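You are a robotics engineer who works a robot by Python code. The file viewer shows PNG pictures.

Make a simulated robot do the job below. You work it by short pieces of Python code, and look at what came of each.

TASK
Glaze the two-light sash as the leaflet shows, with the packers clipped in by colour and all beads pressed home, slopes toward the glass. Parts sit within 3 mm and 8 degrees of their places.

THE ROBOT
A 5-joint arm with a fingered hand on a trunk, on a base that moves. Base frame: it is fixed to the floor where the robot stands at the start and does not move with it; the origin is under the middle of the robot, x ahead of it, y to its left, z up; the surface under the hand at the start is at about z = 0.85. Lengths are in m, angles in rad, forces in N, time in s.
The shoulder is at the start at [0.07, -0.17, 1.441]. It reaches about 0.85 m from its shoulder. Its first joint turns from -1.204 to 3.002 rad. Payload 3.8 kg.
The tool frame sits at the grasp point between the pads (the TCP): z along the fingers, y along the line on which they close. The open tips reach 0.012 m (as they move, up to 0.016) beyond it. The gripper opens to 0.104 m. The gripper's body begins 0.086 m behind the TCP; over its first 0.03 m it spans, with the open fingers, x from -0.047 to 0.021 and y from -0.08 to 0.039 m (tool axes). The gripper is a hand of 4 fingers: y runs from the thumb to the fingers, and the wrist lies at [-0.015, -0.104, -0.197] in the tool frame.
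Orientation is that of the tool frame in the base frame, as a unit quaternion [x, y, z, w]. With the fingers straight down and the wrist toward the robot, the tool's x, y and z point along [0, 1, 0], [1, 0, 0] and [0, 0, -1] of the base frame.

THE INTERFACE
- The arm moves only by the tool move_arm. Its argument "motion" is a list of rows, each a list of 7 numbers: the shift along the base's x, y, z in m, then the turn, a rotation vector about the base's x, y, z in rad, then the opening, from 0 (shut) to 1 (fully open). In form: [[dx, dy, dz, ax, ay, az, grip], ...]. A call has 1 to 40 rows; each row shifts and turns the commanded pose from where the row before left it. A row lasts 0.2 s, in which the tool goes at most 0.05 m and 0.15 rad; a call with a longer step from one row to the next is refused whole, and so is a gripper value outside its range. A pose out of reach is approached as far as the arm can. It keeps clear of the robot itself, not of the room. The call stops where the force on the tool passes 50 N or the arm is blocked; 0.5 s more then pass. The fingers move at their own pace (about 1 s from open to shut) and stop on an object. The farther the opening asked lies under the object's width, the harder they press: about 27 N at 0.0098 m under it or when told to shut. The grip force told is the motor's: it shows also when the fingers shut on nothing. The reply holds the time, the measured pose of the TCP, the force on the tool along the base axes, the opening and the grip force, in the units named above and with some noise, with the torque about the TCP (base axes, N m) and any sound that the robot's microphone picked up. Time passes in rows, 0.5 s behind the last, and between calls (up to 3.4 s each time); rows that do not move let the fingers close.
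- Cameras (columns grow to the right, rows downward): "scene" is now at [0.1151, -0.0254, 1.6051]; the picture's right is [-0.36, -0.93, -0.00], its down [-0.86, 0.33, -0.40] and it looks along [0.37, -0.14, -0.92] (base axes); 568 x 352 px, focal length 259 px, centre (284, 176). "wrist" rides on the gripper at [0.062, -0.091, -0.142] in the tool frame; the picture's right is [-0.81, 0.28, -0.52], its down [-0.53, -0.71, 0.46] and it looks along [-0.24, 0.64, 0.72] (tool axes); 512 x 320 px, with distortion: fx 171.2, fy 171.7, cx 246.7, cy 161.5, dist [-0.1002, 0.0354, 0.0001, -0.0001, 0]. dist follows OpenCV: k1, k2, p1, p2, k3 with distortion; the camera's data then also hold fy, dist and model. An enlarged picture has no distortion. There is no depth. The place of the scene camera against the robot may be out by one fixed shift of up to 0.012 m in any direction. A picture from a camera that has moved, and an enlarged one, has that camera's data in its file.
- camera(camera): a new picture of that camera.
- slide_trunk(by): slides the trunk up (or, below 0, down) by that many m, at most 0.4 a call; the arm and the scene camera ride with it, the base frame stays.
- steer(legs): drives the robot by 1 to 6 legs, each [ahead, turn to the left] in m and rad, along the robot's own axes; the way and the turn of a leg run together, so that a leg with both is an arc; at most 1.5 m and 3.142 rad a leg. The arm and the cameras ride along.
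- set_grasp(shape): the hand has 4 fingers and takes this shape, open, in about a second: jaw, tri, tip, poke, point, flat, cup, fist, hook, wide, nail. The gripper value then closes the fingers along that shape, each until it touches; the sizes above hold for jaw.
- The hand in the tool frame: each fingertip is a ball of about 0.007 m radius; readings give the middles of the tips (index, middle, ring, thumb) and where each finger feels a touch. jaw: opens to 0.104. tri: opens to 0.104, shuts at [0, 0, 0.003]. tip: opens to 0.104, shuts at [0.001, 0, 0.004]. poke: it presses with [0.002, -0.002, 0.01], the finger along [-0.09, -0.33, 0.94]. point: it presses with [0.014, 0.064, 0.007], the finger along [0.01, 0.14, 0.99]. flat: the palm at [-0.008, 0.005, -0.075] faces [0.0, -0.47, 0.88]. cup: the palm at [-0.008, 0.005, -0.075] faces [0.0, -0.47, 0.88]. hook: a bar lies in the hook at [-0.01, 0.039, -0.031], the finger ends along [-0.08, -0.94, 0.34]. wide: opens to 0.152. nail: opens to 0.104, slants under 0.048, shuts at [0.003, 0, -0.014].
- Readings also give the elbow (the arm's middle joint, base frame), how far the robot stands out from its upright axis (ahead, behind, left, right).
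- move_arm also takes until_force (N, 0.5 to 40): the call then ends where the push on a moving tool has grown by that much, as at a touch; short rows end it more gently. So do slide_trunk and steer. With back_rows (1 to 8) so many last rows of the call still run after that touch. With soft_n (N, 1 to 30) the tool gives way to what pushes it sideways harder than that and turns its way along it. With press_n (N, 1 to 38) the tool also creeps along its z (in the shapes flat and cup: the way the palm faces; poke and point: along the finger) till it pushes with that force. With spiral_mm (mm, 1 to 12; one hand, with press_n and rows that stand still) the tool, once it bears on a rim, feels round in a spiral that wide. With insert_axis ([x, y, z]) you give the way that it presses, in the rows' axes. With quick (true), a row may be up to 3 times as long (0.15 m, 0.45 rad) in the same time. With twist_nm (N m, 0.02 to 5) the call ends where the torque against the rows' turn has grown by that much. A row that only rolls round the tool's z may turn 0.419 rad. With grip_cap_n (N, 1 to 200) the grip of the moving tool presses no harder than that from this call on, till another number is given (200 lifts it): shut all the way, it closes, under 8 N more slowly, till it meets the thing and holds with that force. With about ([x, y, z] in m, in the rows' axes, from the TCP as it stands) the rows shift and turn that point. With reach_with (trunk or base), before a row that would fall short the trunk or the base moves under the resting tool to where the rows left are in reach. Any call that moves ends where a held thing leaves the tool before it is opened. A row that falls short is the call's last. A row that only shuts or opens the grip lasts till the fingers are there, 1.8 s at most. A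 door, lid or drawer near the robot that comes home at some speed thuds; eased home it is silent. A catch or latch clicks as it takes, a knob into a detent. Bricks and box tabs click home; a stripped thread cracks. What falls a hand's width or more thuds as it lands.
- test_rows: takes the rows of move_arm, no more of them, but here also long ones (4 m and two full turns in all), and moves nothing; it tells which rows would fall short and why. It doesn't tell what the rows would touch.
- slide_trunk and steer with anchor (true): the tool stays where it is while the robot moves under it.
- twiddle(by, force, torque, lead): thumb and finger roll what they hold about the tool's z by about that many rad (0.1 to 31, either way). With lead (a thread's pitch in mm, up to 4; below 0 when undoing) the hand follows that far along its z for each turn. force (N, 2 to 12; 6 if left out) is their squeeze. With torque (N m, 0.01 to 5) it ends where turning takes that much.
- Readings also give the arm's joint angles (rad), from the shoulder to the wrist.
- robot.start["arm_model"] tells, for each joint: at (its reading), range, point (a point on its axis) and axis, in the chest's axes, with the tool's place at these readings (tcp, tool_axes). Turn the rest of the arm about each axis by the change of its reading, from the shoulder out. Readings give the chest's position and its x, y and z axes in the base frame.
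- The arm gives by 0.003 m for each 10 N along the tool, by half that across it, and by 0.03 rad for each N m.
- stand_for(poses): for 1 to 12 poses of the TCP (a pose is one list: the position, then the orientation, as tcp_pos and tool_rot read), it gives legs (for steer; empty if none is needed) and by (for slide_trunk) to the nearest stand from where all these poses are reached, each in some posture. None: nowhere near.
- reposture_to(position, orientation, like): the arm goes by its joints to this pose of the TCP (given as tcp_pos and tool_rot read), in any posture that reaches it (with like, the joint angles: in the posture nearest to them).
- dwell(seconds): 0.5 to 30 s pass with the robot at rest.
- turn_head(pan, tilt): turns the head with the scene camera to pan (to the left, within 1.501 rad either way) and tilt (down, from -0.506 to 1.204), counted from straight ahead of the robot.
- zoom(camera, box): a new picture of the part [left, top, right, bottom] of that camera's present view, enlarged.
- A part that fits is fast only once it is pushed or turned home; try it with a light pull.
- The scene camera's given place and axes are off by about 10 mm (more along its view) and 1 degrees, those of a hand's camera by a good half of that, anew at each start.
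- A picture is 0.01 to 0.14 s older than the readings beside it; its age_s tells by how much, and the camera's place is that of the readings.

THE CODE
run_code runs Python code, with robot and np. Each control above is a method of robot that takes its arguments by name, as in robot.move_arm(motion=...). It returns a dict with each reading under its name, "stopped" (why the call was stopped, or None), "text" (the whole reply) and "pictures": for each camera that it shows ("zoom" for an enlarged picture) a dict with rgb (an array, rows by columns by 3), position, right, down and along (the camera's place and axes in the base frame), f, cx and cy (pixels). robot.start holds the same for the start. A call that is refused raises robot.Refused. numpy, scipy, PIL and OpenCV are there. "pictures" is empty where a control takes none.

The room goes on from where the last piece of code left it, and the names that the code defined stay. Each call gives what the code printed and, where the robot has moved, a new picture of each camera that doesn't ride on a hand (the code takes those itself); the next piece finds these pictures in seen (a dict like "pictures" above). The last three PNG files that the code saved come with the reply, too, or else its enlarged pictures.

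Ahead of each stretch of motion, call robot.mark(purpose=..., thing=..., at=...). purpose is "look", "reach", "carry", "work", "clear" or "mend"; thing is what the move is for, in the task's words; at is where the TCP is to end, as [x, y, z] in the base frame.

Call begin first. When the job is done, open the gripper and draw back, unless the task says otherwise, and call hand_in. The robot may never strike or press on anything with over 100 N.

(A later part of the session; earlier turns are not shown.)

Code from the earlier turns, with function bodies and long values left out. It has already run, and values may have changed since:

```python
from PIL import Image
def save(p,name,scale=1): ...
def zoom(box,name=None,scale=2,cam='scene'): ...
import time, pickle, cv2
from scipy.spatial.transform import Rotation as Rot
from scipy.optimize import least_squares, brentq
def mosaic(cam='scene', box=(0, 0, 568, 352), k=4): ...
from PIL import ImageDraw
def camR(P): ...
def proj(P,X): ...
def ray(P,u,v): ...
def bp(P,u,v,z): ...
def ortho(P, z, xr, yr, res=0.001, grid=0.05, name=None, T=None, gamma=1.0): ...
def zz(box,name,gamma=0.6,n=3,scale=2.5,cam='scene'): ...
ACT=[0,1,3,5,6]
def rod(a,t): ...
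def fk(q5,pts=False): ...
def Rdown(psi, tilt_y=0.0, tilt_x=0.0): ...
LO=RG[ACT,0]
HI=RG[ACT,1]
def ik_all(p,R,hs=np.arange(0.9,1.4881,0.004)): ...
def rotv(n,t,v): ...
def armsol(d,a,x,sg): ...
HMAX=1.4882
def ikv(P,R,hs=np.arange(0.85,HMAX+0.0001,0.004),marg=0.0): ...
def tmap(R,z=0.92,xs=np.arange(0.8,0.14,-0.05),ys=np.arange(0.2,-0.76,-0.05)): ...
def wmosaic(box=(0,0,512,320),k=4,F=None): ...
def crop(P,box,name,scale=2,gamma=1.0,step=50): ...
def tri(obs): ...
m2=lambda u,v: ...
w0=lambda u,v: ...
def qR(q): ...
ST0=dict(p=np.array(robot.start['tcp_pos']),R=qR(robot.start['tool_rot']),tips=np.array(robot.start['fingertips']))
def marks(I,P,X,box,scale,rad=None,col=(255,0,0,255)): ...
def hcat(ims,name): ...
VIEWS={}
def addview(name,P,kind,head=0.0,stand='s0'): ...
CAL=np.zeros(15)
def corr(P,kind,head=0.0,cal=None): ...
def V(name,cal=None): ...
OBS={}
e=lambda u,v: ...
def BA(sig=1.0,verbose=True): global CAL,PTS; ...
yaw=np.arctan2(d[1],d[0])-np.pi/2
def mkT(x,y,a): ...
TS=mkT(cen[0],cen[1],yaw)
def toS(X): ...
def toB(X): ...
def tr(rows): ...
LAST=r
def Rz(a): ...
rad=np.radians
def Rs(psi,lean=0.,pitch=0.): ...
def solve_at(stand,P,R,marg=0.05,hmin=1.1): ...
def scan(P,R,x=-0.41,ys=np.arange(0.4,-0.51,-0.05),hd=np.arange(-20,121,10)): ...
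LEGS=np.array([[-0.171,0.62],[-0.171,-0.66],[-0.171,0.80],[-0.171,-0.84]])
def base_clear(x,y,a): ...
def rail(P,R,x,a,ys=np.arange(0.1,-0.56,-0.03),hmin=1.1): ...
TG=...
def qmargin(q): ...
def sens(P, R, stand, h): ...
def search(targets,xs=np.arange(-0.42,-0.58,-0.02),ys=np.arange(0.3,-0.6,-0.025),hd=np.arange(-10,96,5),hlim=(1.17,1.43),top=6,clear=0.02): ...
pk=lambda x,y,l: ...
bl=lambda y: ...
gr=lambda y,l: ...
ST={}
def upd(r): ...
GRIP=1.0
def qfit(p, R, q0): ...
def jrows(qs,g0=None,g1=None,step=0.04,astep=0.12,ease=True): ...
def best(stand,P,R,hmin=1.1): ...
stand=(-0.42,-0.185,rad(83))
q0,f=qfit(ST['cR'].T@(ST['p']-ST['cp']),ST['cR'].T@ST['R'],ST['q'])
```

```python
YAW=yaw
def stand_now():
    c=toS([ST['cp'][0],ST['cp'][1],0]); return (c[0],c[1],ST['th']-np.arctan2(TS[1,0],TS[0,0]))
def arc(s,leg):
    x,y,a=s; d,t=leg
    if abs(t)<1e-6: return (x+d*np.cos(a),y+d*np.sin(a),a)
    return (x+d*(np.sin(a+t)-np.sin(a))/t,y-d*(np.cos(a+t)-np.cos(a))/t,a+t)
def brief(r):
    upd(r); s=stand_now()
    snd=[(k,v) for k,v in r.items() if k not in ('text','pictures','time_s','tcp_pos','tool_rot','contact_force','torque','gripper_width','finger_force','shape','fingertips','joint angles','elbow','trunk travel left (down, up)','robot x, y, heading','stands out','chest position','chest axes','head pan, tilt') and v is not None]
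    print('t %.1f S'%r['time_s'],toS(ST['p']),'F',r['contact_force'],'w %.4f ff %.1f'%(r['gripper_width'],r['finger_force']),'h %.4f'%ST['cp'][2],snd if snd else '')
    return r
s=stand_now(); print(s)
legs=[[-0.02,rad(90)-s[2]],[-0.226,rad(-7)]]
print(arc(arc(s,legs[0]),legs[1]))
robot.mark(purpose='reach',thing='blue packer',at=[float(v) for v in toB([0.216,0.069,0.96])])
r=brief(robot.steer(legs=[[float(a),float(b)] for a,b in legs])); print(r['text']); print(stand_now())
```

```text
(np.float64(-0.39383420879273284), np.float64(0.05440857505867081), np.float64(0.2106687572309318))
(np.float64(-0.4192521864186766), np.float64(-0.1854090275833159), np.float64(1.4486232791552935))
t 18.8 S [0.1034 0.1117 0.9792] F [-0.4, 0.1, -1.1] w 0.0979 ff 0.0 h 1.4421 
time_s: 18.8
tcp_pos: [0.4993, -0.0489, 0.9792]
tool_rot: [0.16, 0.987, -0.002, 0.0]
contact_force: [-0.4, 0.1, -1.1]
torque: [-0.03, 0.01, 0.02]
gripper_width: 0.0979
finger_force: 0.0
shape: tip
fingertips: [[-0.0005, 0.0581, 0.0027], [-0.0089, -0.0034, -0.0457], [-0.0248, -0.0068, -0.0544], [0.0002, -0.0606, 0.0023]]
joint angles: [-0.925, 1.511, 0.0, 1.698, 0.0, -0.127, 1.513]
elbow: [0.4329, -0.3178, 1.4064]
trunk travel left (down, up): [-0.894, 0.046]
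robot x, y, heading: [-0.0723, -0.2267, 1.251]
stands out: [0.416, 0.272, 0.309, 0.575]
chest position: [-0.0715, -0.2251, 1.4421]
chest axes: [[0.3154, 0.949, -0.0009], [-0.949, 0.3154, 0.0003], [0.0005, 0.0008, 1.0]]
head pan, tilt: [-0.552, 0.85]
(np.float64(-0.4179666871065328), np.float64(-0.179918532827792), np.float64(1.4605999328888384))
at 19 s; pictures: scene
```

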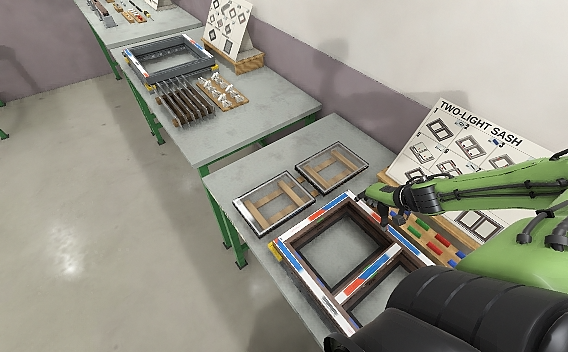

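```python
ZT=0.918
def snap(name,kind,box=None,k=4,stand=None):
    P=mosaic(box=box,k=k) if kind=='s' else wmosaic(box=box or (0,0,512,320),k=k)
    addview(name,P,kind,ST['th'],stand or STAND); VIEWS[name]['st']=dict(p=ST['p'].copy(),R=ST['R'].copy(),tips=np.array(ST['fingertips']),cp=ST['cp'].copy()); return P
STAND='s1'
snap('M5','s',(213,88,497,352)); snap('W1','w')
def rect(P,z,xr,yr,res,T=None):
    T=TS if T is None else T
    xs=xr[1]-(np.arange(int(round((xr[1]-xr[0])/res)))+0.5)*res; ys=yr[1]-(np.arange(int(round((yr[1]-yr[0])/res)))+0.5)*res
    X,Y=np.meshgrid(xs,ys,indexing='ij'); pts=np.stack([X,Y,np.full_like(X,z)],-1)@T[:3,:3].T+T[:3,3]
    uv=proj(P,pts).astype(np.float32)-0.5
    behind=((pts-P['position'])@np.array(P['along']))<0.02; uv[behind]=-10
    return cv2.remap(np.asarray(P['rgb']).astype(np.uint8),uv[...,0],uv[...,1],cv2.INTER_LINEAR),X,Y
RES=0.0003; XR=(-0.19,0.19); YR=(-0.265,0.265)
REF,GX,GY=rect(V('M2'),ZT,XR,YR,RES); REFP=V('M2')
MASK=((np.abs(GX)<0.1615)&(np.abs(GY)<0.2365)&((np.abs(GX)>0.1297)|(np.abs(GY)>0.2047)|(np.abs(GY)<0.0143))).astype(np.uint8)
FE=[(.135,.1095),(.135,-.1095),(-.135,.1575),(-.135,.0615),(-.135,-.0615),(-.135,-.1575),(0,.21),(0,-.21),(0,0),(.152,.122),(.152,.06),(.152,-.053),(.152,-.145),(.152,-.19),(.143,.218),(.143,-.218),(-.143,.218),(.038,.228),(-.028,.228),(.076,0),(-.035,0),(-.099,0),(-.024,-.228),(.07,-.228),(.11,-.228),(-.152,.118),(-.152,.025),(-.152,-.02),(-.152,-.132),(.128,0),(-.128,0)]
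def match(name,search=0.012,thr=0.8,half=0.02,show=True):
    P=V(name); im,_,_=rect(P,ZT,XR,YR,RES); out=[]; hs=int(half/RES); sr=int(search/RES)
    imp=cv2.copyMakeBorder(cv2.GaussianBlur(im,(0,0),1.2),sr+hs,sr+hs,sr+hs,sr+hs,cv2.BORDER_CONSTANT).astype(np.float32); rf=cv2.GaussianBlur(REF,(0,0),1.2).astype(np.float32)
    for n,(x,y) in enumerate(FE):
        i=int(round((XR[1]-x)/RES)); j=int(round((YR[1]-y)/RES))
        t=rf[i-hs:i+hs,j-hs:j+hs]; m=MASK[i-hs:i+hs,j-hs:j+hs].astype(np.float32)
        w=imp[i:i+2*hs+2*sr,j:j+2*hs+2*sr]
        c=np.nan_to_num(cv2.matchTemplate(w,t,cv2.TM_CCOEFF_NORMED,mask=np.dstack([m]*3)),nan=-1,posinf=-1,neginf=-1); c[c>1.001]=-1
        a,b=np.unravel_index(np.argmax(c),c.shape); key='f%d'%n
        OBS.setdefault(key,{}).pop(name,None) if name!='M2' else None
        if c[a,b]<thr or a in (0,2*sr) or b in (0,2*sr): continue
        da=0.5*(c[a-1,b]-c[a+1,b])/(c[a-1,b]-2*c[a,b]+c[a+1,b]); db=0.5*(c[a,b-1]-c[a,b+1])/(c[a,b-1]-2*c[a,b]+c[a,b+1])
        x0,y0=XR[1]-i*RES,YR[1]-j*RES; dx,dy=-(a+da-sr)*RES,-(b+db-sr)*RES
        OBS.setdefault(key,{}); OBS[key]['M2']=tuple(proj(REFP,toB0([x0,y0,ZT]))); OBS[key][name]=tuple(proj(P,toB([x0+dx,y0+dy,ZT])))
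        out.append((n,c[a,b],dx*1000,dy*1000))
    if show: print(name,' '.join('%d:%.2f(%.1f,%.1f)'%o for o in out))
    return out
TS0=TS.copy()
def toB0(X): return np.asarray(X)@TS0[:3,:3].T+TS0[:3,3]
for v in ('M1','M3','M4','W0','M5','W1'): match(v,thr=0.88)
crop(VIEWS['W1']['P'],(0,0,2000,1300),'a.png',0.8,0.85,100)
crop(VIEWS['M5']['P'],(0,0,2000,1300),'b.png',1,0.85,100)
```

```text
M1 0:0.99(-0.2,-0.1) 1:1.00(0.0,-0.1) 6:0.99(-0.0,-0.3) 7:1.00(0.3,0.1) 8:0.98(0.0,-0.0) 9:1.00(-0.2,-0.1) 10:0.99(-0.1,0.1) 11:1.00(-0.0,0.0) 12:0.99(0.1,0.1) 13:0.99(0.1,0.1) 14:0.99(-0.3,-0.3) 15:0.98(0.2,0.2) 17:1.00(-0.1,-0.3) 18:1.00(-0.1,-0.3) 19:0.99(-0.2,-0.0) 20:0.99(0.1,-0.0) 22:0.99(0.2,0.1) 23:0.99(0.2,0.1) 24:0.99(0.1,0.1) 29:0.99(-0.1,0.0)
M3 0:0.99(-0.1,0.7) 1:1.00(0.2,0.9) 7:1.00(0.3,0.7) 8:0.98(0.2,0.7) 9:1.00(-0.1,0.7) 10:0.99(-0.0,0.7) 11:1.00(0.1,0.8) 12:0.99(0.2,0.8) 13:0.99(0.3,0.8) 14:1.00(-0.2,0.5) 15:0.98(0.4,0.9) 19:0.99(-0.1,0.8) 20:0.99(0.3,0.7) 21:1.00(0.3,0.7) 22:0.98(0.4,0.8) 23:0.99(0.4,0.8) 24:0.99(0.3,0.8) 29:0.99(0.1,0.8)
M4 0:0.99(0.3,-0.9) 1:1.00(-0.0,-0.5) 6:0.99(0.4,-1.1) 8:0.98(0.3,-0.9) 9:0.99(0.3,-1.1) 10:0.99(0.0,-0.8) 11:1.00(-0.0,-0.9) 12:0.97(-0.1,-0.9) 14:0.99(0.3,-1.2) 17:0.99(0.7,-1.2) 18:1.00(0.6,-1.0) 19:0.99(-0.1,-0.8) 20:0.99(0.4,-0.8) 29:0.99(0.0,-0.8)
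W0 1:1.00(-0.2,-0.3) 7:0.99(0.7,1.1) 11:0.99(-0.5,-1.1) 12:0.98(0.0,0.2) 13:0.97(0.2,0.6) 15:0.98(0.4,0.9) 19:0.89(1.0,-2.7) 22:0.94(-5.4,1.3) 23:0.97(0.2,0.9) 24:0.96(0.2,0.9) 29:0.99(-0.5,-2.6)
M5 0:0.98(-2.4,-4.4) 3:1.00(-2.1,-4.7) 4:0.95(-2.1,11.0) 6:0.99(-2.1,-4.7) 8:0.95(-2.4,-4.6) 9:0.99(-2.4,-4.4) 11:0.99(-2.4,-4.6) 14:0.95(-2.5,-4.5) 16:0.97(-2.1,-4.7) 17:0.99(-2.2,-4.7) 18:1.00(-2.1,-4.7) 19:0.98(-2.2,-4.6) 20:0.96(-2.2,-4.6) 21:1.00(-2.1,-4.6) 25:0.90(-1.9,-5.4) 26:0.94(-2.0,-4.5) 27:0.95(-2.0,-4.9) 29:0.99(-2.4,-4.5) 30:0.99(-2.0,-4.6)
W1 6:0.98(2.2,1.8) 16:0.97(2.8,1.4) 18:0.99(2.1,1.8)
at 24 s; pictures: a.png, b.png
```

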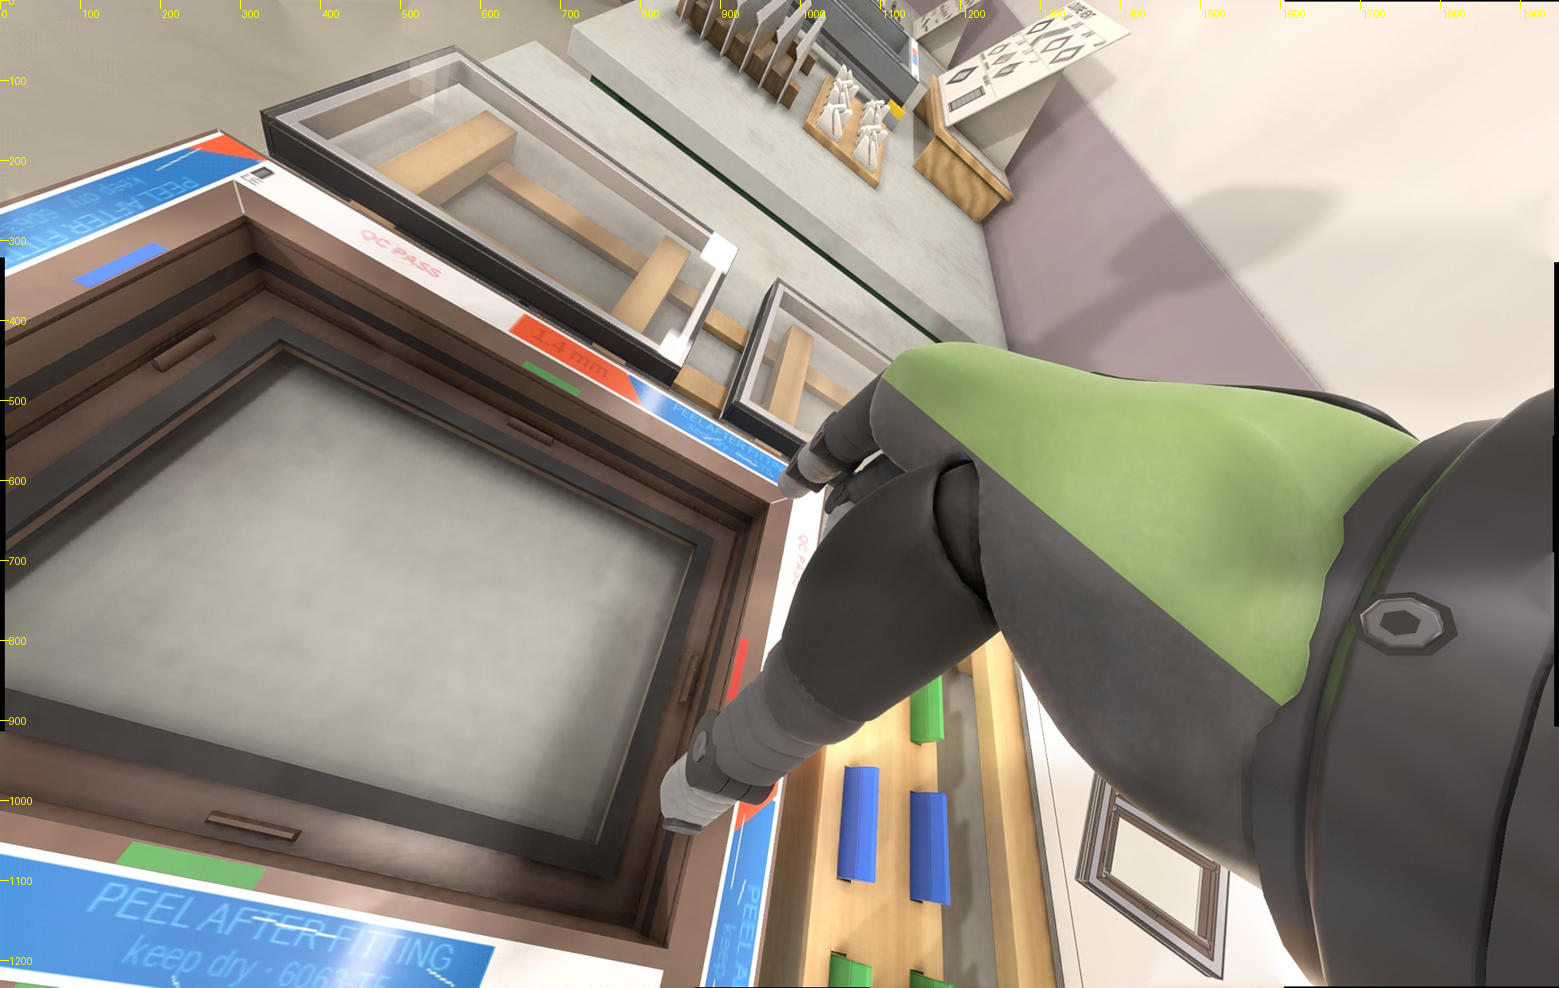

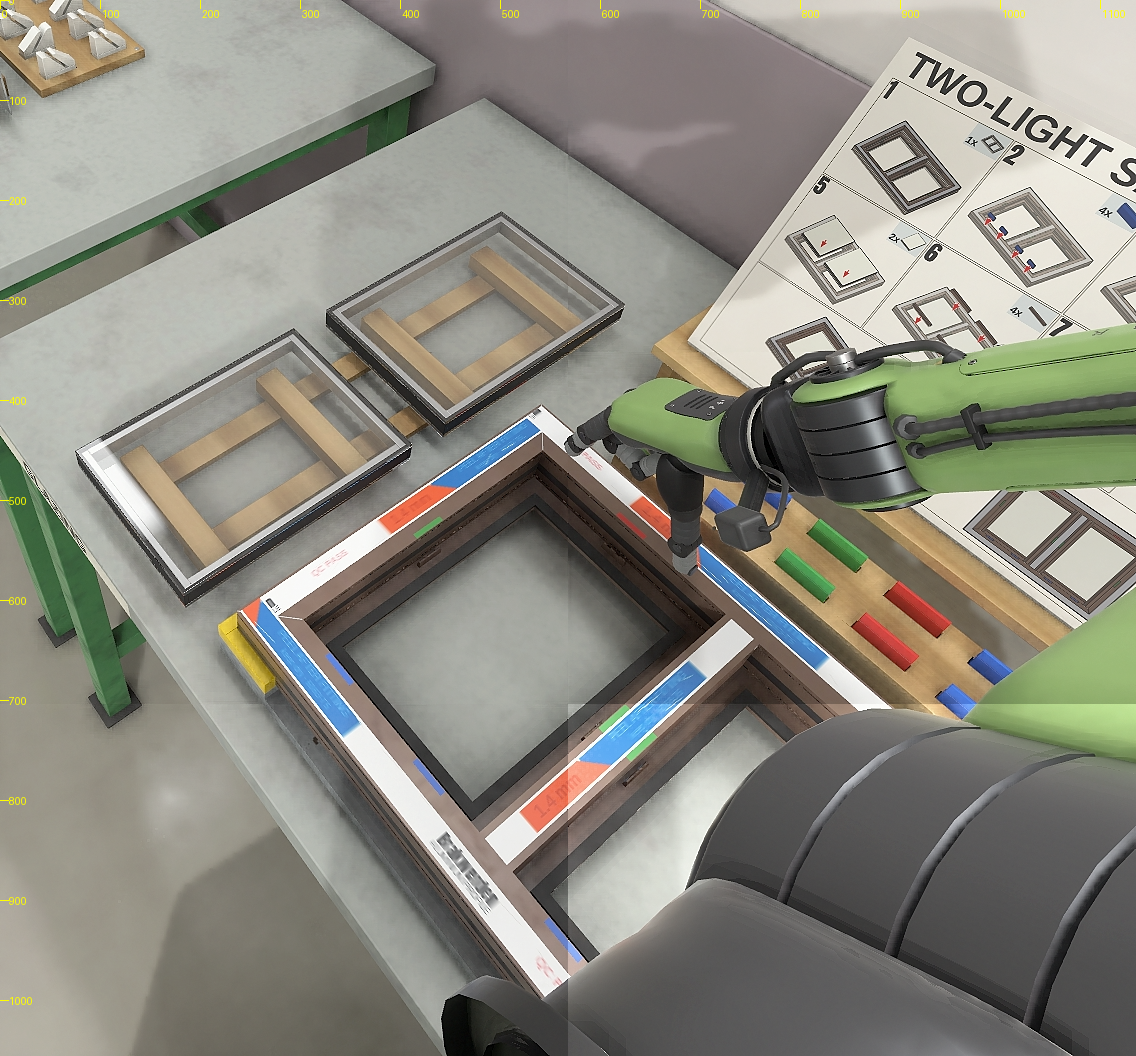

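```python
CAL=np.r_[CAL[:15],0,0,0]; VERR={}; SERR={}
def corr(P,kind,head=0.0,cal=None,verr=None,serr=None,cp=None):
    cal=CAL if cal is None else cal
    R=camR(P); Q=dict(P)
    if kind=='s':
        pos=P['position']+R@cal[0:3]+Rz(head)@cal[6:9]+cal[15:18]; R2=R@Rot.from_rotvec(cal[3:6]).as_matrix()
    else:
        pos=P['position']+R@cal[9:12]; R2=R@Rot.from_rotvec(cal[12:15]).as_matrix()
    if verr is not None: pos=pos+verr[:3]; R2=Rot.from_rotvec(verr[3:]).as_matrix()@R2
    if serr is not None:
        Z=Rz(serr[2]); c=np.array([cp[0],cp[1],0]); pos=c+Z@(pos-c)+[serr[0],serr[1],0]; R2=Z@R2
    Q.update(position=pos,right=R2[:,0],down=R2[:,1],along=R2[:,2]); return Q
def V(name,cal=None,verr=None,serr=None):
    v=VIEWS[name]; cp=v['st']['cp'] if 'st' in v else np.zeros(3)
    return corr(v['P'],v['kind'],v['head'],cal,VERR.get(name) if verr is None else verr,SERR.get(v['stand']) if serr is None else serr,cp)
for v in ('M1','M2','M3','M4','W0'): VIEWS[v]['st']=dict(p=ST0['p'],R=ST0['R'],tips=ST0['tips'],cp=np.array([0,0,1.442]))
def pp(P,X):
    R=np.array([P['right'],P['down'],P['along']]).T; c=(X-P['position'])@R
    return np.stack([P['cx']+P['f']*c[...,0]/c[...,2],P['cy']+P['f']*c[...,1]/c[...,2]],-1)
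HOBS=[('W0',(780+398/2,480+232/2),ST0['tips'][0],2),('W0',(780+473/2,480+286/2),ST0['tips'][1],2),
      ('M2',(1764+(812-624)/2.4,651+228/2.4),ST0['tips'][0],2),('M1',(1554+162/2.4,203+224/2.4),ST0['tips'][0],2)]
for k in ('tab_fl','tab_fr','lf_bl','lf_tl','lf_tr','floor'): OBS.pop(k,None)
ZOBS=[]
def BA2(show=True,use=None,ssig=(0.0015,0.0015,0.002)):
    global CAL,PTS,ZFIT
    vs=[v for v in VIEWS if (use is None or v in use) and any(v in o for o in OBS.values())]; sts=sorted({VIEWS[v]['stand'] for v in vs}-{'s0'})
    names=[k for k in OBS if len([v for v in OBS[k] if v in vs])>1]; idx={k:i for i,k in enumerate(names)}
    pl=np.array([k[0]=='f' and k[1:].isdigit() for k in names])
    X0=np.array([bp(V('M2'),*OBS[k]['M2'],ZT) if p else tri([(V(v),uv) for v,uv in OBS[k].items() if v in vs])[0] for k,p in zip(names,pl)])
    ob={v:([idx[k] for k in names if v in OBS[k]],np.array([OBS[k][v] for k in names if v in OBS[k]]).reshape(-1,2)) for v in vs}
    pri=np.array([.007,.007,.012,.012,.012,.012,.006,.006,.006,.004,.004,.007,.007,.007,.007,.006,.006,.006])
    nv,ns=len(vs),len(sts)
    def unpack(x):
        ve=x[19:19+6*nv].reshape(-1,6); se=x[19+6*nv:19+6*nv+3*ns].reshape(-1,3); X=x[19+6*nv+3*ns:].reshape(-1,3).copy()
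        return x[:18],x[18],ve,se,X
    def res(x,det=False):
        cal,z,ve,se,X=unpack(x); r=[cal/pri,(ve/[3e-4,3e-4,3e-4,7e-4,7e-4,7e-4]).ravel(),(se/ssig).ravel(),(X[pl,2]-z)/5e-5,np.array([(z-a)/b for a,b in ZOBS])]; D={}
        C={v:V(v,cal,ve[i],se[sts.index(VIEWS[v]['stand'])] if VIEWS[v]['stand'] in sts else np.zeros(3)) for i,v in enumerate(vs)}
        for v in vs:
            I,uv=ob[v]; d=pp(C[v],X[I])-uv; D[v]=d; r.append((d/np.where(pl[I],0.3 if VIEWS[v]['kind']=='s' else 0.6,1.0)[:,None]).ravel())
        for v,uv,xt,s in HOBS:
            if v in vs:
                st=VIEWS[v]['st']; c=corr(VIEWS[v]['P'],VIEWS[v]['kind'],VIEWS[v]['head'],cal); d=pp(c,st['p']+st['R']@xt)-uv; r.append(d/s); D['h'+v+str(len(D))]=d[None]
        return D if det else np.concatenate(r)
    x0=np.r_[CAL,ZT,np.concatenate([VERR.get(v,np.zeros(6)) for v in vs]),np.concatenate([SERR.get(s,np.zeros(3)) for s in sts]+[np.zeros(0)]),X0.ravel()]
    s=least_squares(res,x0,loss='cauchy',f_scale=2.0,x_scale=0.001,max_nfev=40)
    cal,z,ve,se,X=unpack(s.x); CAL=cal; ZFIT=z; PTS=dict(zip(names,X)); VERR.update(zip(vs,ve)); SERR.update(zip(sts,se))
    sd=np.sqrt(np.diag(np.linalg.pinv(s.jac.T@s.jac)))
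    if show:
        print('cal mm/mrad',np.round(CAL*1000,1),'\n sd',np.round(sd[:18]*1000,1),'\nz %.4f +- %.4f'%(z,sd[18]),{k:np.round(v*1000,1) for k,v in SERR.items() if k in sts})
        print(' '.join('%s:%.1f'%(v,np.median(np.linalg.norm(d,axis=1))) for v,d in res(s.x,True).items()))
    I=[k for k,p in zip(names,pl) if p]; A=np.array([FE[int(k[1:])] for k in I]); B=np.array([PTS[k][:2] for k in I])
    a=(A-A.mean(0))@[1,1j]; b=(B-B.mean(0))@[1,1j]; c=np.vdot(a,b)/np.vdot(a,a); o=B.mean(0)@[1,1j]-c*(A.mean(0)@[1,1j])
    print('sash origin %.4f %.4f yaw %.3f scale %.4f'%(o.real,o.imag,np.degrees(np.angle(c)),abs(c)))
    return o,c
OBS['f4'].pop('M5',None); OBS['f22'].pop('W0',None)
match('W1',thr=0.8,half=0.016)
t=time.time(); o,c=BA2(); print(time.time()-t)
```

```text
W1 2:0.81(2.7,1.5) 6:0.99(2.2,1.8) 16:0.98(2.7,1.4) 18:0.99(2.1,1.8)
cal mm/mrad [  8.1   2.2 -17.8 -11.5  -2.5  -9.    0.   -0.5  -1.8   3.1   1.2   7.3   5.4 -12.8  -1.8  -0.5   6.   -1.8] 
 sd [0.7 1.3 1.9 0.9 1.4 1.7 1.4 1.8 4.7 0.6 0.6 1.7 2.  2.  1.9 0.8 0.7 4.7] 
z 0.9206 +- 0.0019 {'s1': array([-0.5,  0.4, -0.3])}
M1:0.1 M2:0.1 M3:0.1 W0:0.2 M4:0.1 M5:0.1 W1:0.3 hW07:0.8 hW08:0.7 hM29:0.1 hM110:1.0
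sash origin 0.3749 -0.1357 yaw -12.273 scale 0.9956
18.39948344230652
at 24 s; pictures: none, as the robot has not moved
```

```python
def setS(o,c):
    global TS,ZT,SC
    TS=mkT(o.real,o.imag,np.angle(c)); ZT=ZFIT; SC=abs(c)
def toB0(X): X=np.array(X,float); X[...,2]=0.918; return X@TS0[:3,:3].T+TS0[:3,3]
setS(o,c)
def RS2B(R): return TS[:3,:3]@R
def RB2S(R): return TS[:3,:3].T@R
def solve_now(P,R,near=None,hmin=1.05):
    """sash-frame pose -> (chest height, joints) at the present stand"""
    Rb=ST['cR'].T@RS2B(R); p=ST['cR'].T@(toB(P)-ST['cp']+OFFB)
    k=ikv(p+[0,0,ST['cp'][2]],Rb,hs=np.arange(hmin,HMAX+0.1,0.003),marg=0.01)[0]
    k=[u for u in k if u[1][1]>0.2]
    if not k: return None
    return min(k,key=lambda u:np.abs(u[1]-near).sum()) if near is not None else max(k,key=lambda u:qmargin(u[1]))
OFFB=np.zeros(3)
def qnow():
    return qfit(ST['cR'].T@(ST['p']-ST['cp']),ST['cR'].T@ST['R'],ST['q'])[0]
def arm(qs,g=None,**kw):
    global GRIP
    if g is not None: GRIP=float(g)
    rows,QQ=jrows([qnow()]+list(qs),step=kw.pop('step',0.04),astep=kw.pop('astep',0.12))
    t=robot.test_rows(motion=rows)
    if t.get('would fall short'): print('TEST',t['text'][:400]); raise RuntimeError('short')
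    return brief(robot.move_arm(motion=rows,**kw))
def trunk(by,**kw): return brief(robot.slide_trunk(by=float(by),**kw))
def mark(p,thing,P): robot.mark(purpose=p,thing=thing,at=[round(float(v),4) for v in toB(P)])
def perr(P,R): print('  err mm',np.round((toS(ST['p'])-P)*1000,1),'mrad',np.round(Rot.from_matrix(RB2S(ST['R'])@R.T).as_rotvec()*1000,1))
# packer positions from the refitted pictures
ortho(V('W1'),0.9175,(0.18,0.28),(0.03,0.11),res=0.0001,grid=0.01,name='a.png',T=TS)
P=np.array([0.216,0.069,0.91]); R=Rs(90,20); h,q=solve_now(P,R); print(h,q)
mark('reach','blue packer',P+[0,0,0.04])
r=arm([q],g=0.55); perr(P+[0,0,ST['cp'][2]-h],R); print(ST['q'],ST['fingertips'])
r=trunk(h+0.045-ST['cp'][2]); perr(P+[0,0,0.045],R); print(ST['q'],ST['fingertips'])
```

```text
1.2825305557625175 [-0.9179  1.5792  0.9618  0.951   1.7069]
t 26.1 S [0.2192 0.0686 1.0716] F [0.1, -0.2, -0.1] w 0.0584 ff 0.1 h 1.4417 [("joints allow a turn about the tool's z of", [0.0, 0.0])]
  err mm [ 3.2 -0.4  2.4] mrad [ 6.7  1.5 -0.7]
[-0.911  1.578  0.958  0.955  1.707] [[0.0003, 0.0359, 0.0037], [-0.0095, -0.0031, -0.0476], [-0.0248, -0.0068, -0.0544], [0.0, -0.0365, 0.0031]]
t 27.8 S [0.219  0.0703 0.9556] F [0.4, -0.5, 0.4] w 0.0578 ff 0.0 h 1.3242 
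  err mm [3.  1.3 0.6] mrad [5.1 1.3 1.6]
[-0.913  1.583  0.953  0.963  1.712] [[0.0003, 0.0359, 0.0037], [-0.0095, -0.0031, -0.0476], [-0.0255, -0.0067, -0.0559], [0.0, -0.0365, 0.0031]]
at 28 s; pictures: scene, a.png
```

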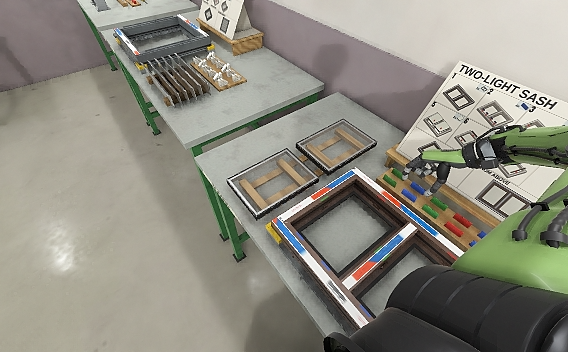

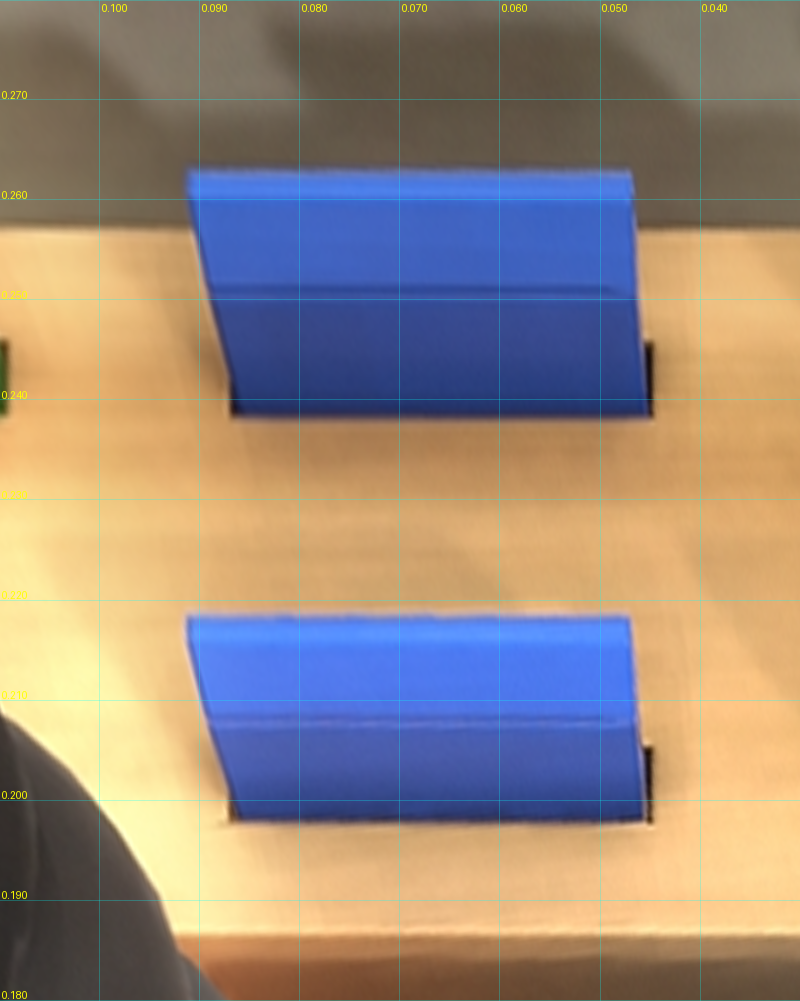

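```python
snap('W2','w'); snap('M6','s',(284,132,568,308))
match('W2',thr=0.85,half=0.016); match('M6',thr=0.9)
crop(VIEWS['W2']['P'],(0,0,2000,1300),'a.png',0.8,0.85,100)
Zw=zz([200,150,310,280],None,n=2,cam='wrist'); addview('Zw2',Zw,'w',ST['th'],STAND); VIEWS['Zw2']['st']=VIEWS['W2']['st']
C=V('W2'); box=(820,560,1200,1100); tw=ST['p']+np.array(ST['fingertips'])@ST['R'].T
I1=marks(crop(C,box,None,2.4,0.85,20),C,tw[[0,3]],box,2.4,0.007)
C=V('M6'); c=proj(C,ST['p']); box=(int(c[0]-130),int(c[1]-130),int(c[0]+130),int(c[1]+130)); print(box)
I2=marks(crop(C,box,None,3.6,0.85,20),C,tw[[0,3]],box,3.6,0.007)
hcat([I1,I2],'b.png')
```

```text
W2 0:0.98(0.7,0.7) 6:0.98(-0.9,1.3) 9:0.99(0.7,0.7) 10:0.98(0.9,-0.2) 14:0.99(0.4,1.2) 16:0.96(-2.9,1.4) 17:0.99(-0.4,1.2) 18:0.99(-1.2,1.2) 19:0.98(0.2,-0.8) 25:0.85(-2.3,1.6) 29:0.99(0.9,-0.7)
M6 0:0.99(-1.1,-0.5) 1:0.98(-1.0,9.7) 3:0.99(0.5,-0.3) 6:0.99(-0.4,-1.1) 8:0.99(-0.2,-0.0) 9:1.00(-1.1,-0.6) 10:0.98(-1.1,-0.6) 11:0.99(-1.0,-0.0) 14:1.00(-1.1,-1.3) 17:0.99(-0.3,-1.2) 18:1.00(-0.1,-1.1) 19:0.99(-0.9,-0.1) 20:1.00(-0.0,-0.0) 21:0.99(0.3,0.0) 25:0.91(0.7,-1.2) 26:0.95(0.6,0.1) 29:0.99(-1.0,-0.0) 30:0.99(0.6,0.0)
(397, 79, 657, 339)
at 28 s; pictures: a.png, b.png
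```

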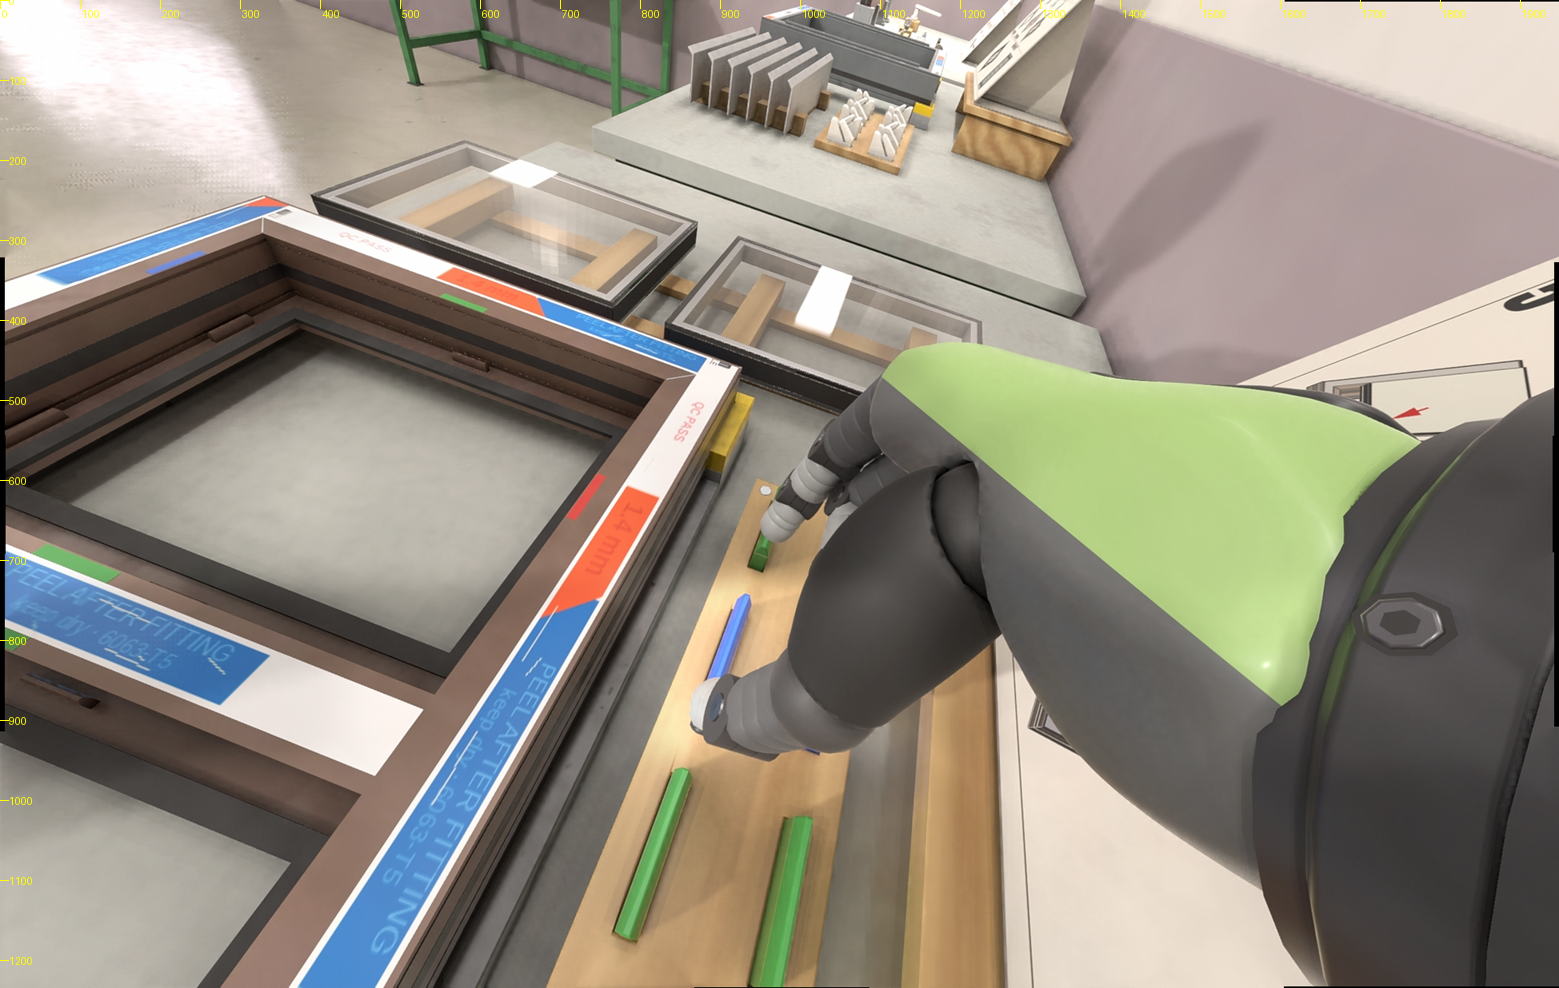

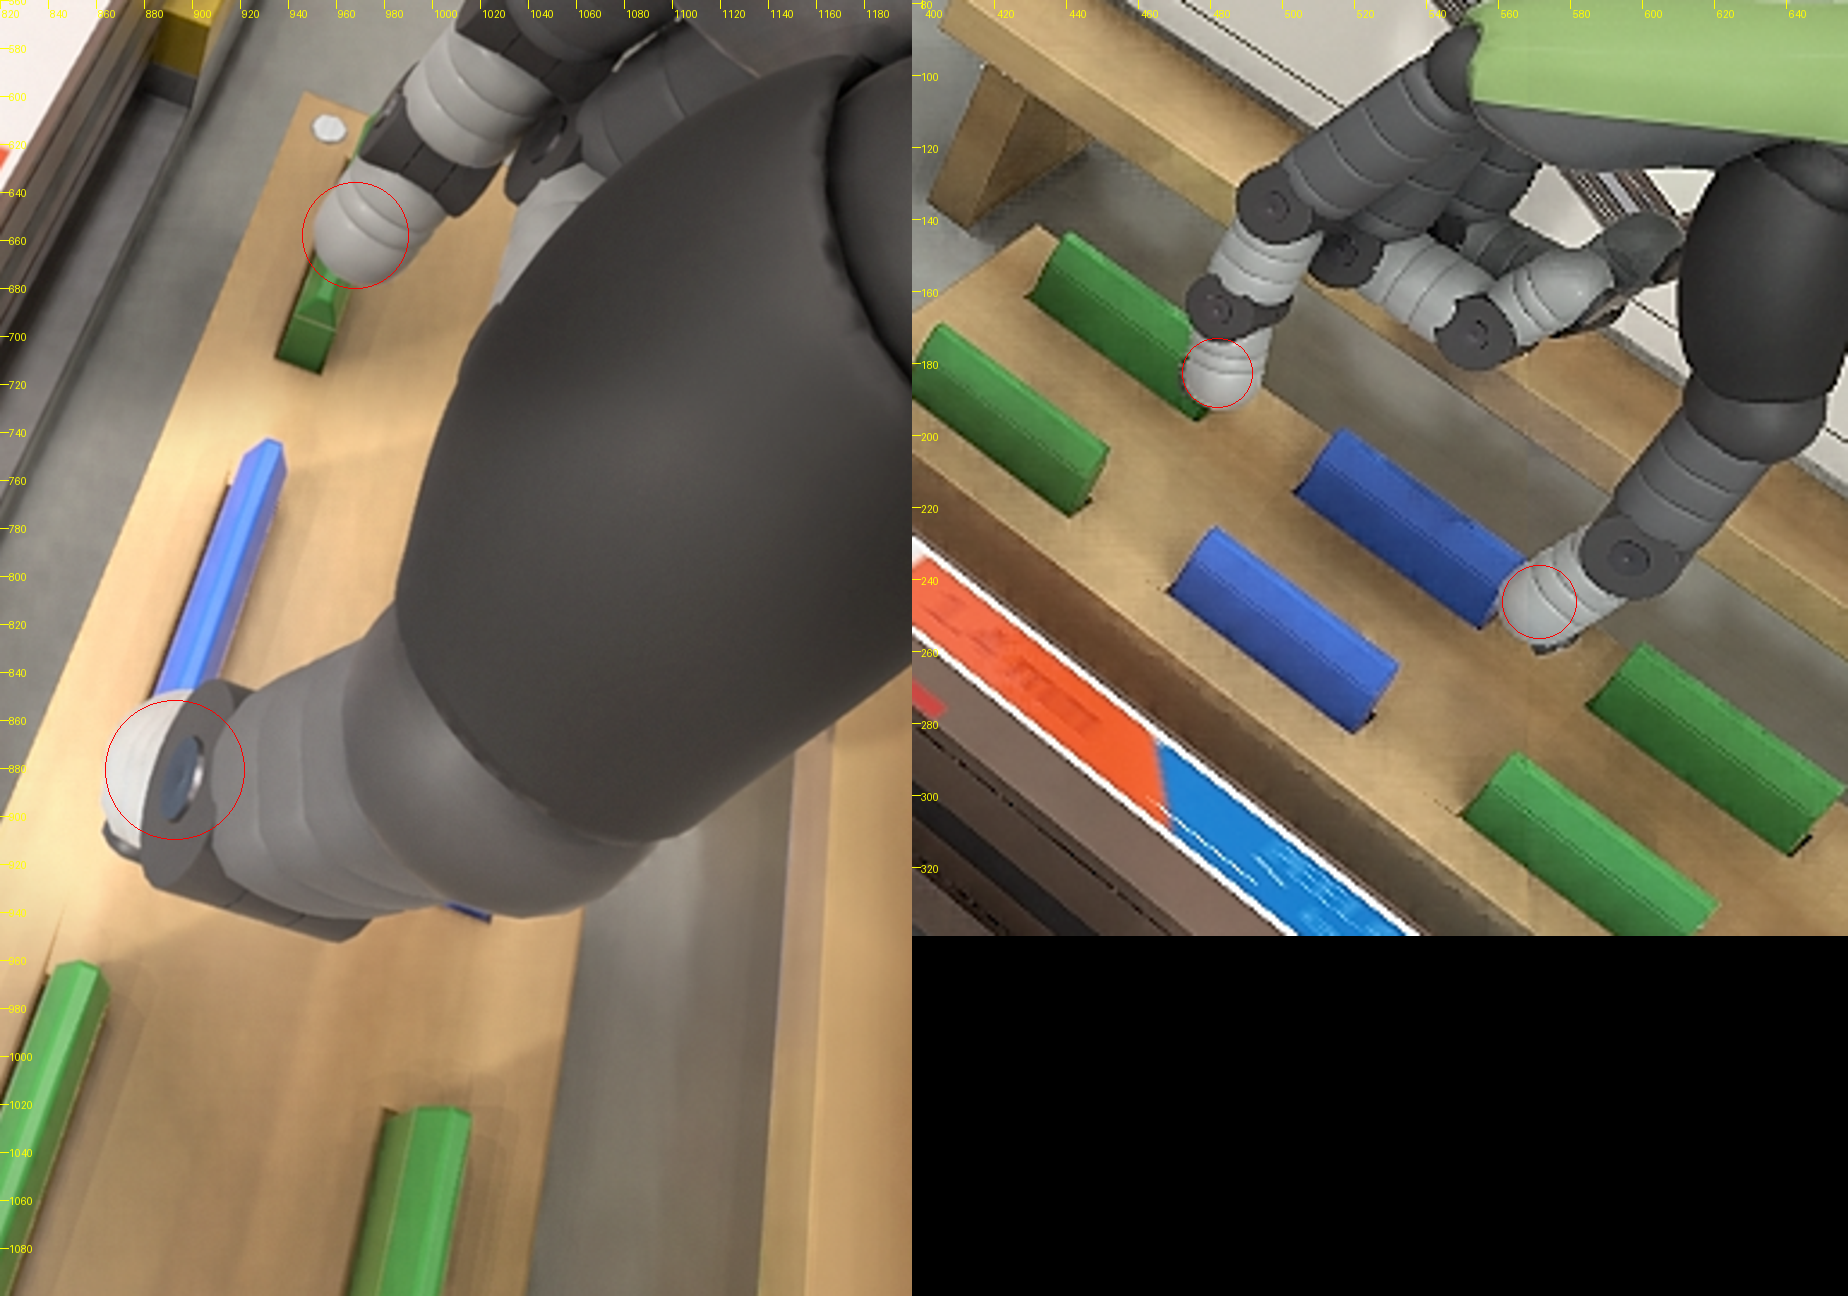

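```python
OBS['f1'].pop('M6',None)
tp=np.array(ST['fingertips'])
HOBS+=[('W2',(820+363/2.4,560+231/2.4),tp[0],1.5),('M6',(397+(1221-912)/3.6,79+373/3.6),tp[0],1),('M6',(397+(1538-912)/3.6,79+606/3.6),tp[3],1)]
OBS['screwL'].update(W2=(820+329/2.4,560+128/2.4))
o,c=BA2(); setS(o,c)
def wire(I,P,segs,box,scale,col=(255,255,0,200)):
    D=ImageDraw.Draw(I,'RGBA'); o=np.array([max(box[0],0),max(box[1],0)])
    for a,b in segs:
        u=(proj(P,toB(a))-o)*scale; v=(proj(P,toB(b))-o)*scale; D.line([*u,*v],fill=col)
    return I
def vrect(P,O,U,Vv,w,h,res=0.00005,grid=0.002,gamma=0.8):
    """picture of a plane in the sash frame: centre O, right U, up Vv"""
    a=(np.arange(int(w/res))+0.5)*res-w/2; b=h/2-(np.arange(int(h/res))+0.5)*res
    A,B=np.meshgrid(a,b); pts=toB(np.array(O)+A[...,None]*np.array(U)+B[...,None]*np.array(Vv))
    uv=proj(P,pts).astype(np.float32)-0.5
    im=cv2.remap(np.asarray(P['rgb']).astype(np.uint8),uv[...,0],uv[...,1],cv2.INTER_CUBIC); im=(255*(im/255.)**gamma).astype(np.uint8)
    I=Image.fromarray(im); D=ImageDraw.Draw(I,'RGBA')
    if grid:
        for g in np.arange(-int(w/2/grid),int(w/2/grid)+1)*grid: u=(g+w/2)/res; D.line([u,0,u,I.height],fill=(255,255,255,110 if abs(g)<1e-9 else 35)); D.text((u+1,1),'%g'%round(g*1000,1),fill=(255,255,0))
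        for g in np.arange(-int(h/2/grid),int(h/2/grid)+1)*grid: v=(h/2-g)/res; D.line([0,v,I.width,v],fill=(255,255,255,110 if abs(g)<1e-9 else 35)); D.text((1,v-10),'%g'%round(g*1000,1),fill=(255,255,0))
    return I
ims=[vrect(V('W2'),[0.216,0.139-0.022,0.908],[1,0,0],[0,0,1],0.02,0.036),
     vrect(V('W1'),[0.216-0.0035,0.069,0.908],[0,-1,0],[0,0,1],0.056,0.036,res=0.00007),
     vrect(V('W2'),[0.216,0.069+0.012,0.9175],[1,0,0],[0,1,0],0.02,0.036)]
hcat(ims,'a.png')
ims=[vrect(V('M6'),[0.216-0.0035,0.069,0.908],[0,-1,0],[0,0,1],0.056,0.036,res=0.00007),vrect(V('M2'),[0.216-0.0035,0.069,0.908],[0,-1,0],[0,0,1],0.056,0.036,res=0.00007)]
hcat(ims,'b.png')
```

```text
cal mm/mrad [  8.    1.9 -17.7 -11.3  -2.2  -8.7   0.    0.9  -1.5   2.6   1.6   9.8   5.3 -10.9  -1.3  -0.3   6.2  -1.5] 
 sd [0.7 1.3 1.9 0.8 1.2 1.5 1.  1.4 4.5 0.5 0.4 0.9 1.3 1.6 1.7 0.6 0.6 4.5] 
z 0.9176 +- 0.0008 {'s1': array([ 0.3,  0.6, -0.4])}
M1:0.1 M2:0.1 M3:0.1 W0:0.3 M4:0.1 M5:0.1 W1:0.2 W2:0.3 M6:0.1 hW09:1.4 hW010:1.8 hM211:1.9 hM112:2.3 hW213:3.6 hM614:1.2 hM615:0.7
sash origin 0.3770 -0.1349 yaw -12.296 scale 1.0012
at 28 s; pictures: a.png, b.png
```

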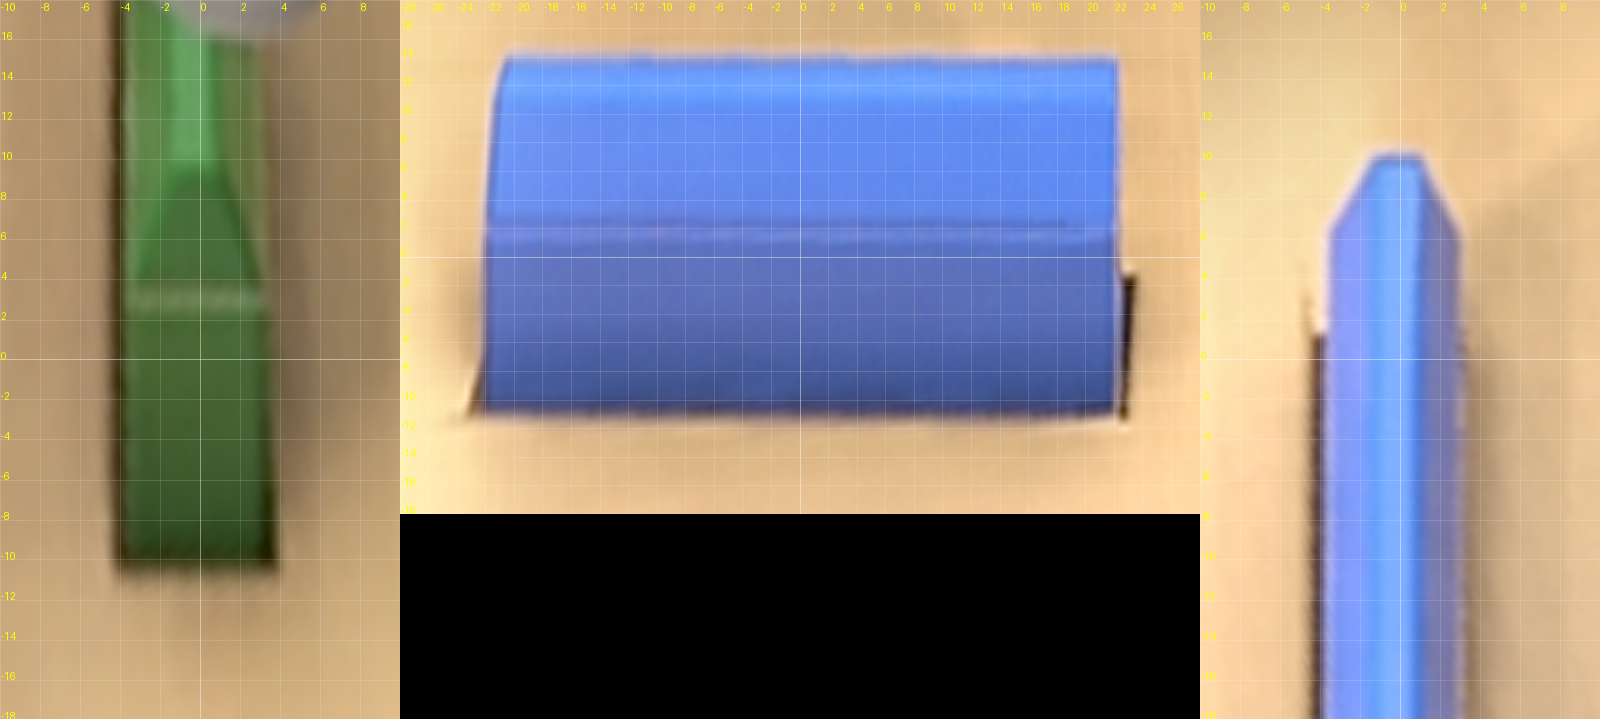

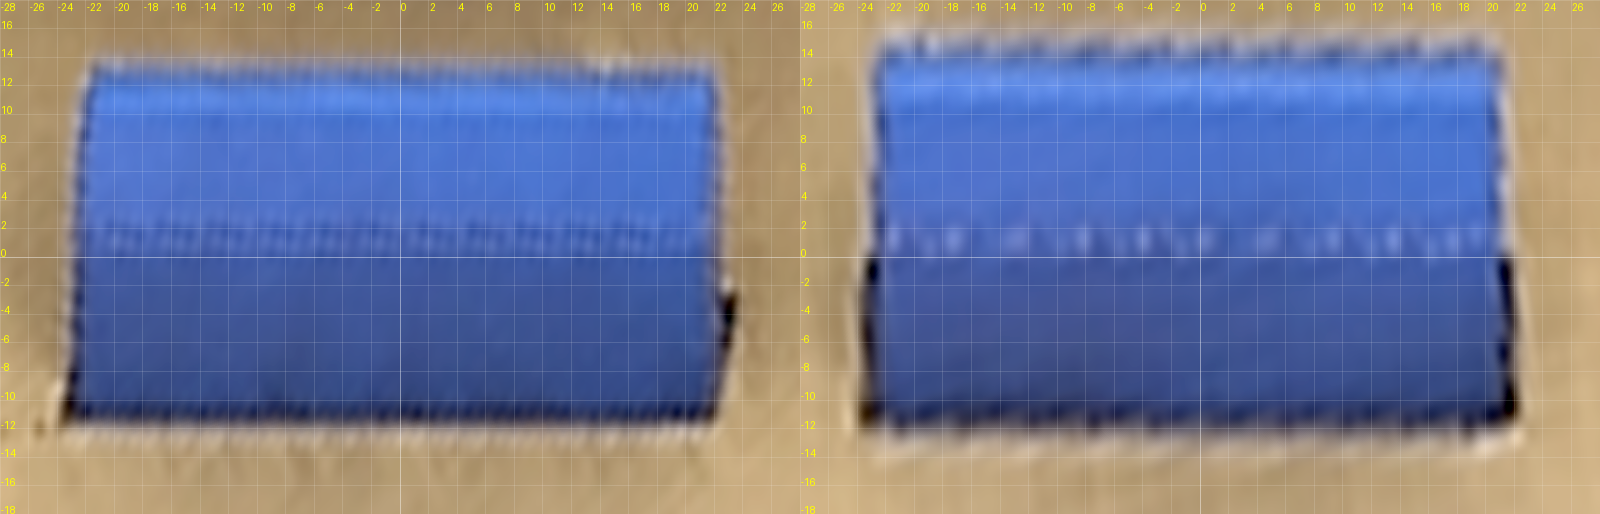

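```python
ims=[vrect(V('W1'),[0.0,0.02,0.880],[0,-1,0],[1,0,0],0.03,0.044,res=0.00007,gamma=0.6),
     vrect(V('W1'),[0.012,0.02,0.884],[0,-1,0],[0,0,1],0.03,0.024,res=0.00007,gamma=0.6),
     vrect(V('W1'),[-0.124,0.1575,0.880],[0,-1,0],[1,0,0],0.044,0.03,res=0.00007,gamma=0.6)]
hcat(ims,'a.png')
ims=[vrect(V('W2'),[-0.124,0.1575-0.012,0.886],[1,0,0],[0,0,1],0.036,0.03,res=0.00007,gamma=0.6),
     vrect(V('W1'),[-0.124,0.1575-0.012,0.886],[1,0,0],[0,0,1],0.036,0.03,res=0.00007,gamma=0.6),
     vrect(V('W0'),[0.124,-0.1095-0.012,0.886],[1,0,0],[0,0,1],0.036,0.03,res=0.00007,gamma=0.6)]
hcat(ims,'b.png')
Zr=zz([0,215,64,255],'c.png',gamma=0.6,n=2,scale=2,cam='wrist')
```

```text
at 28 s; pictures: a.png, b.png, c.png
```

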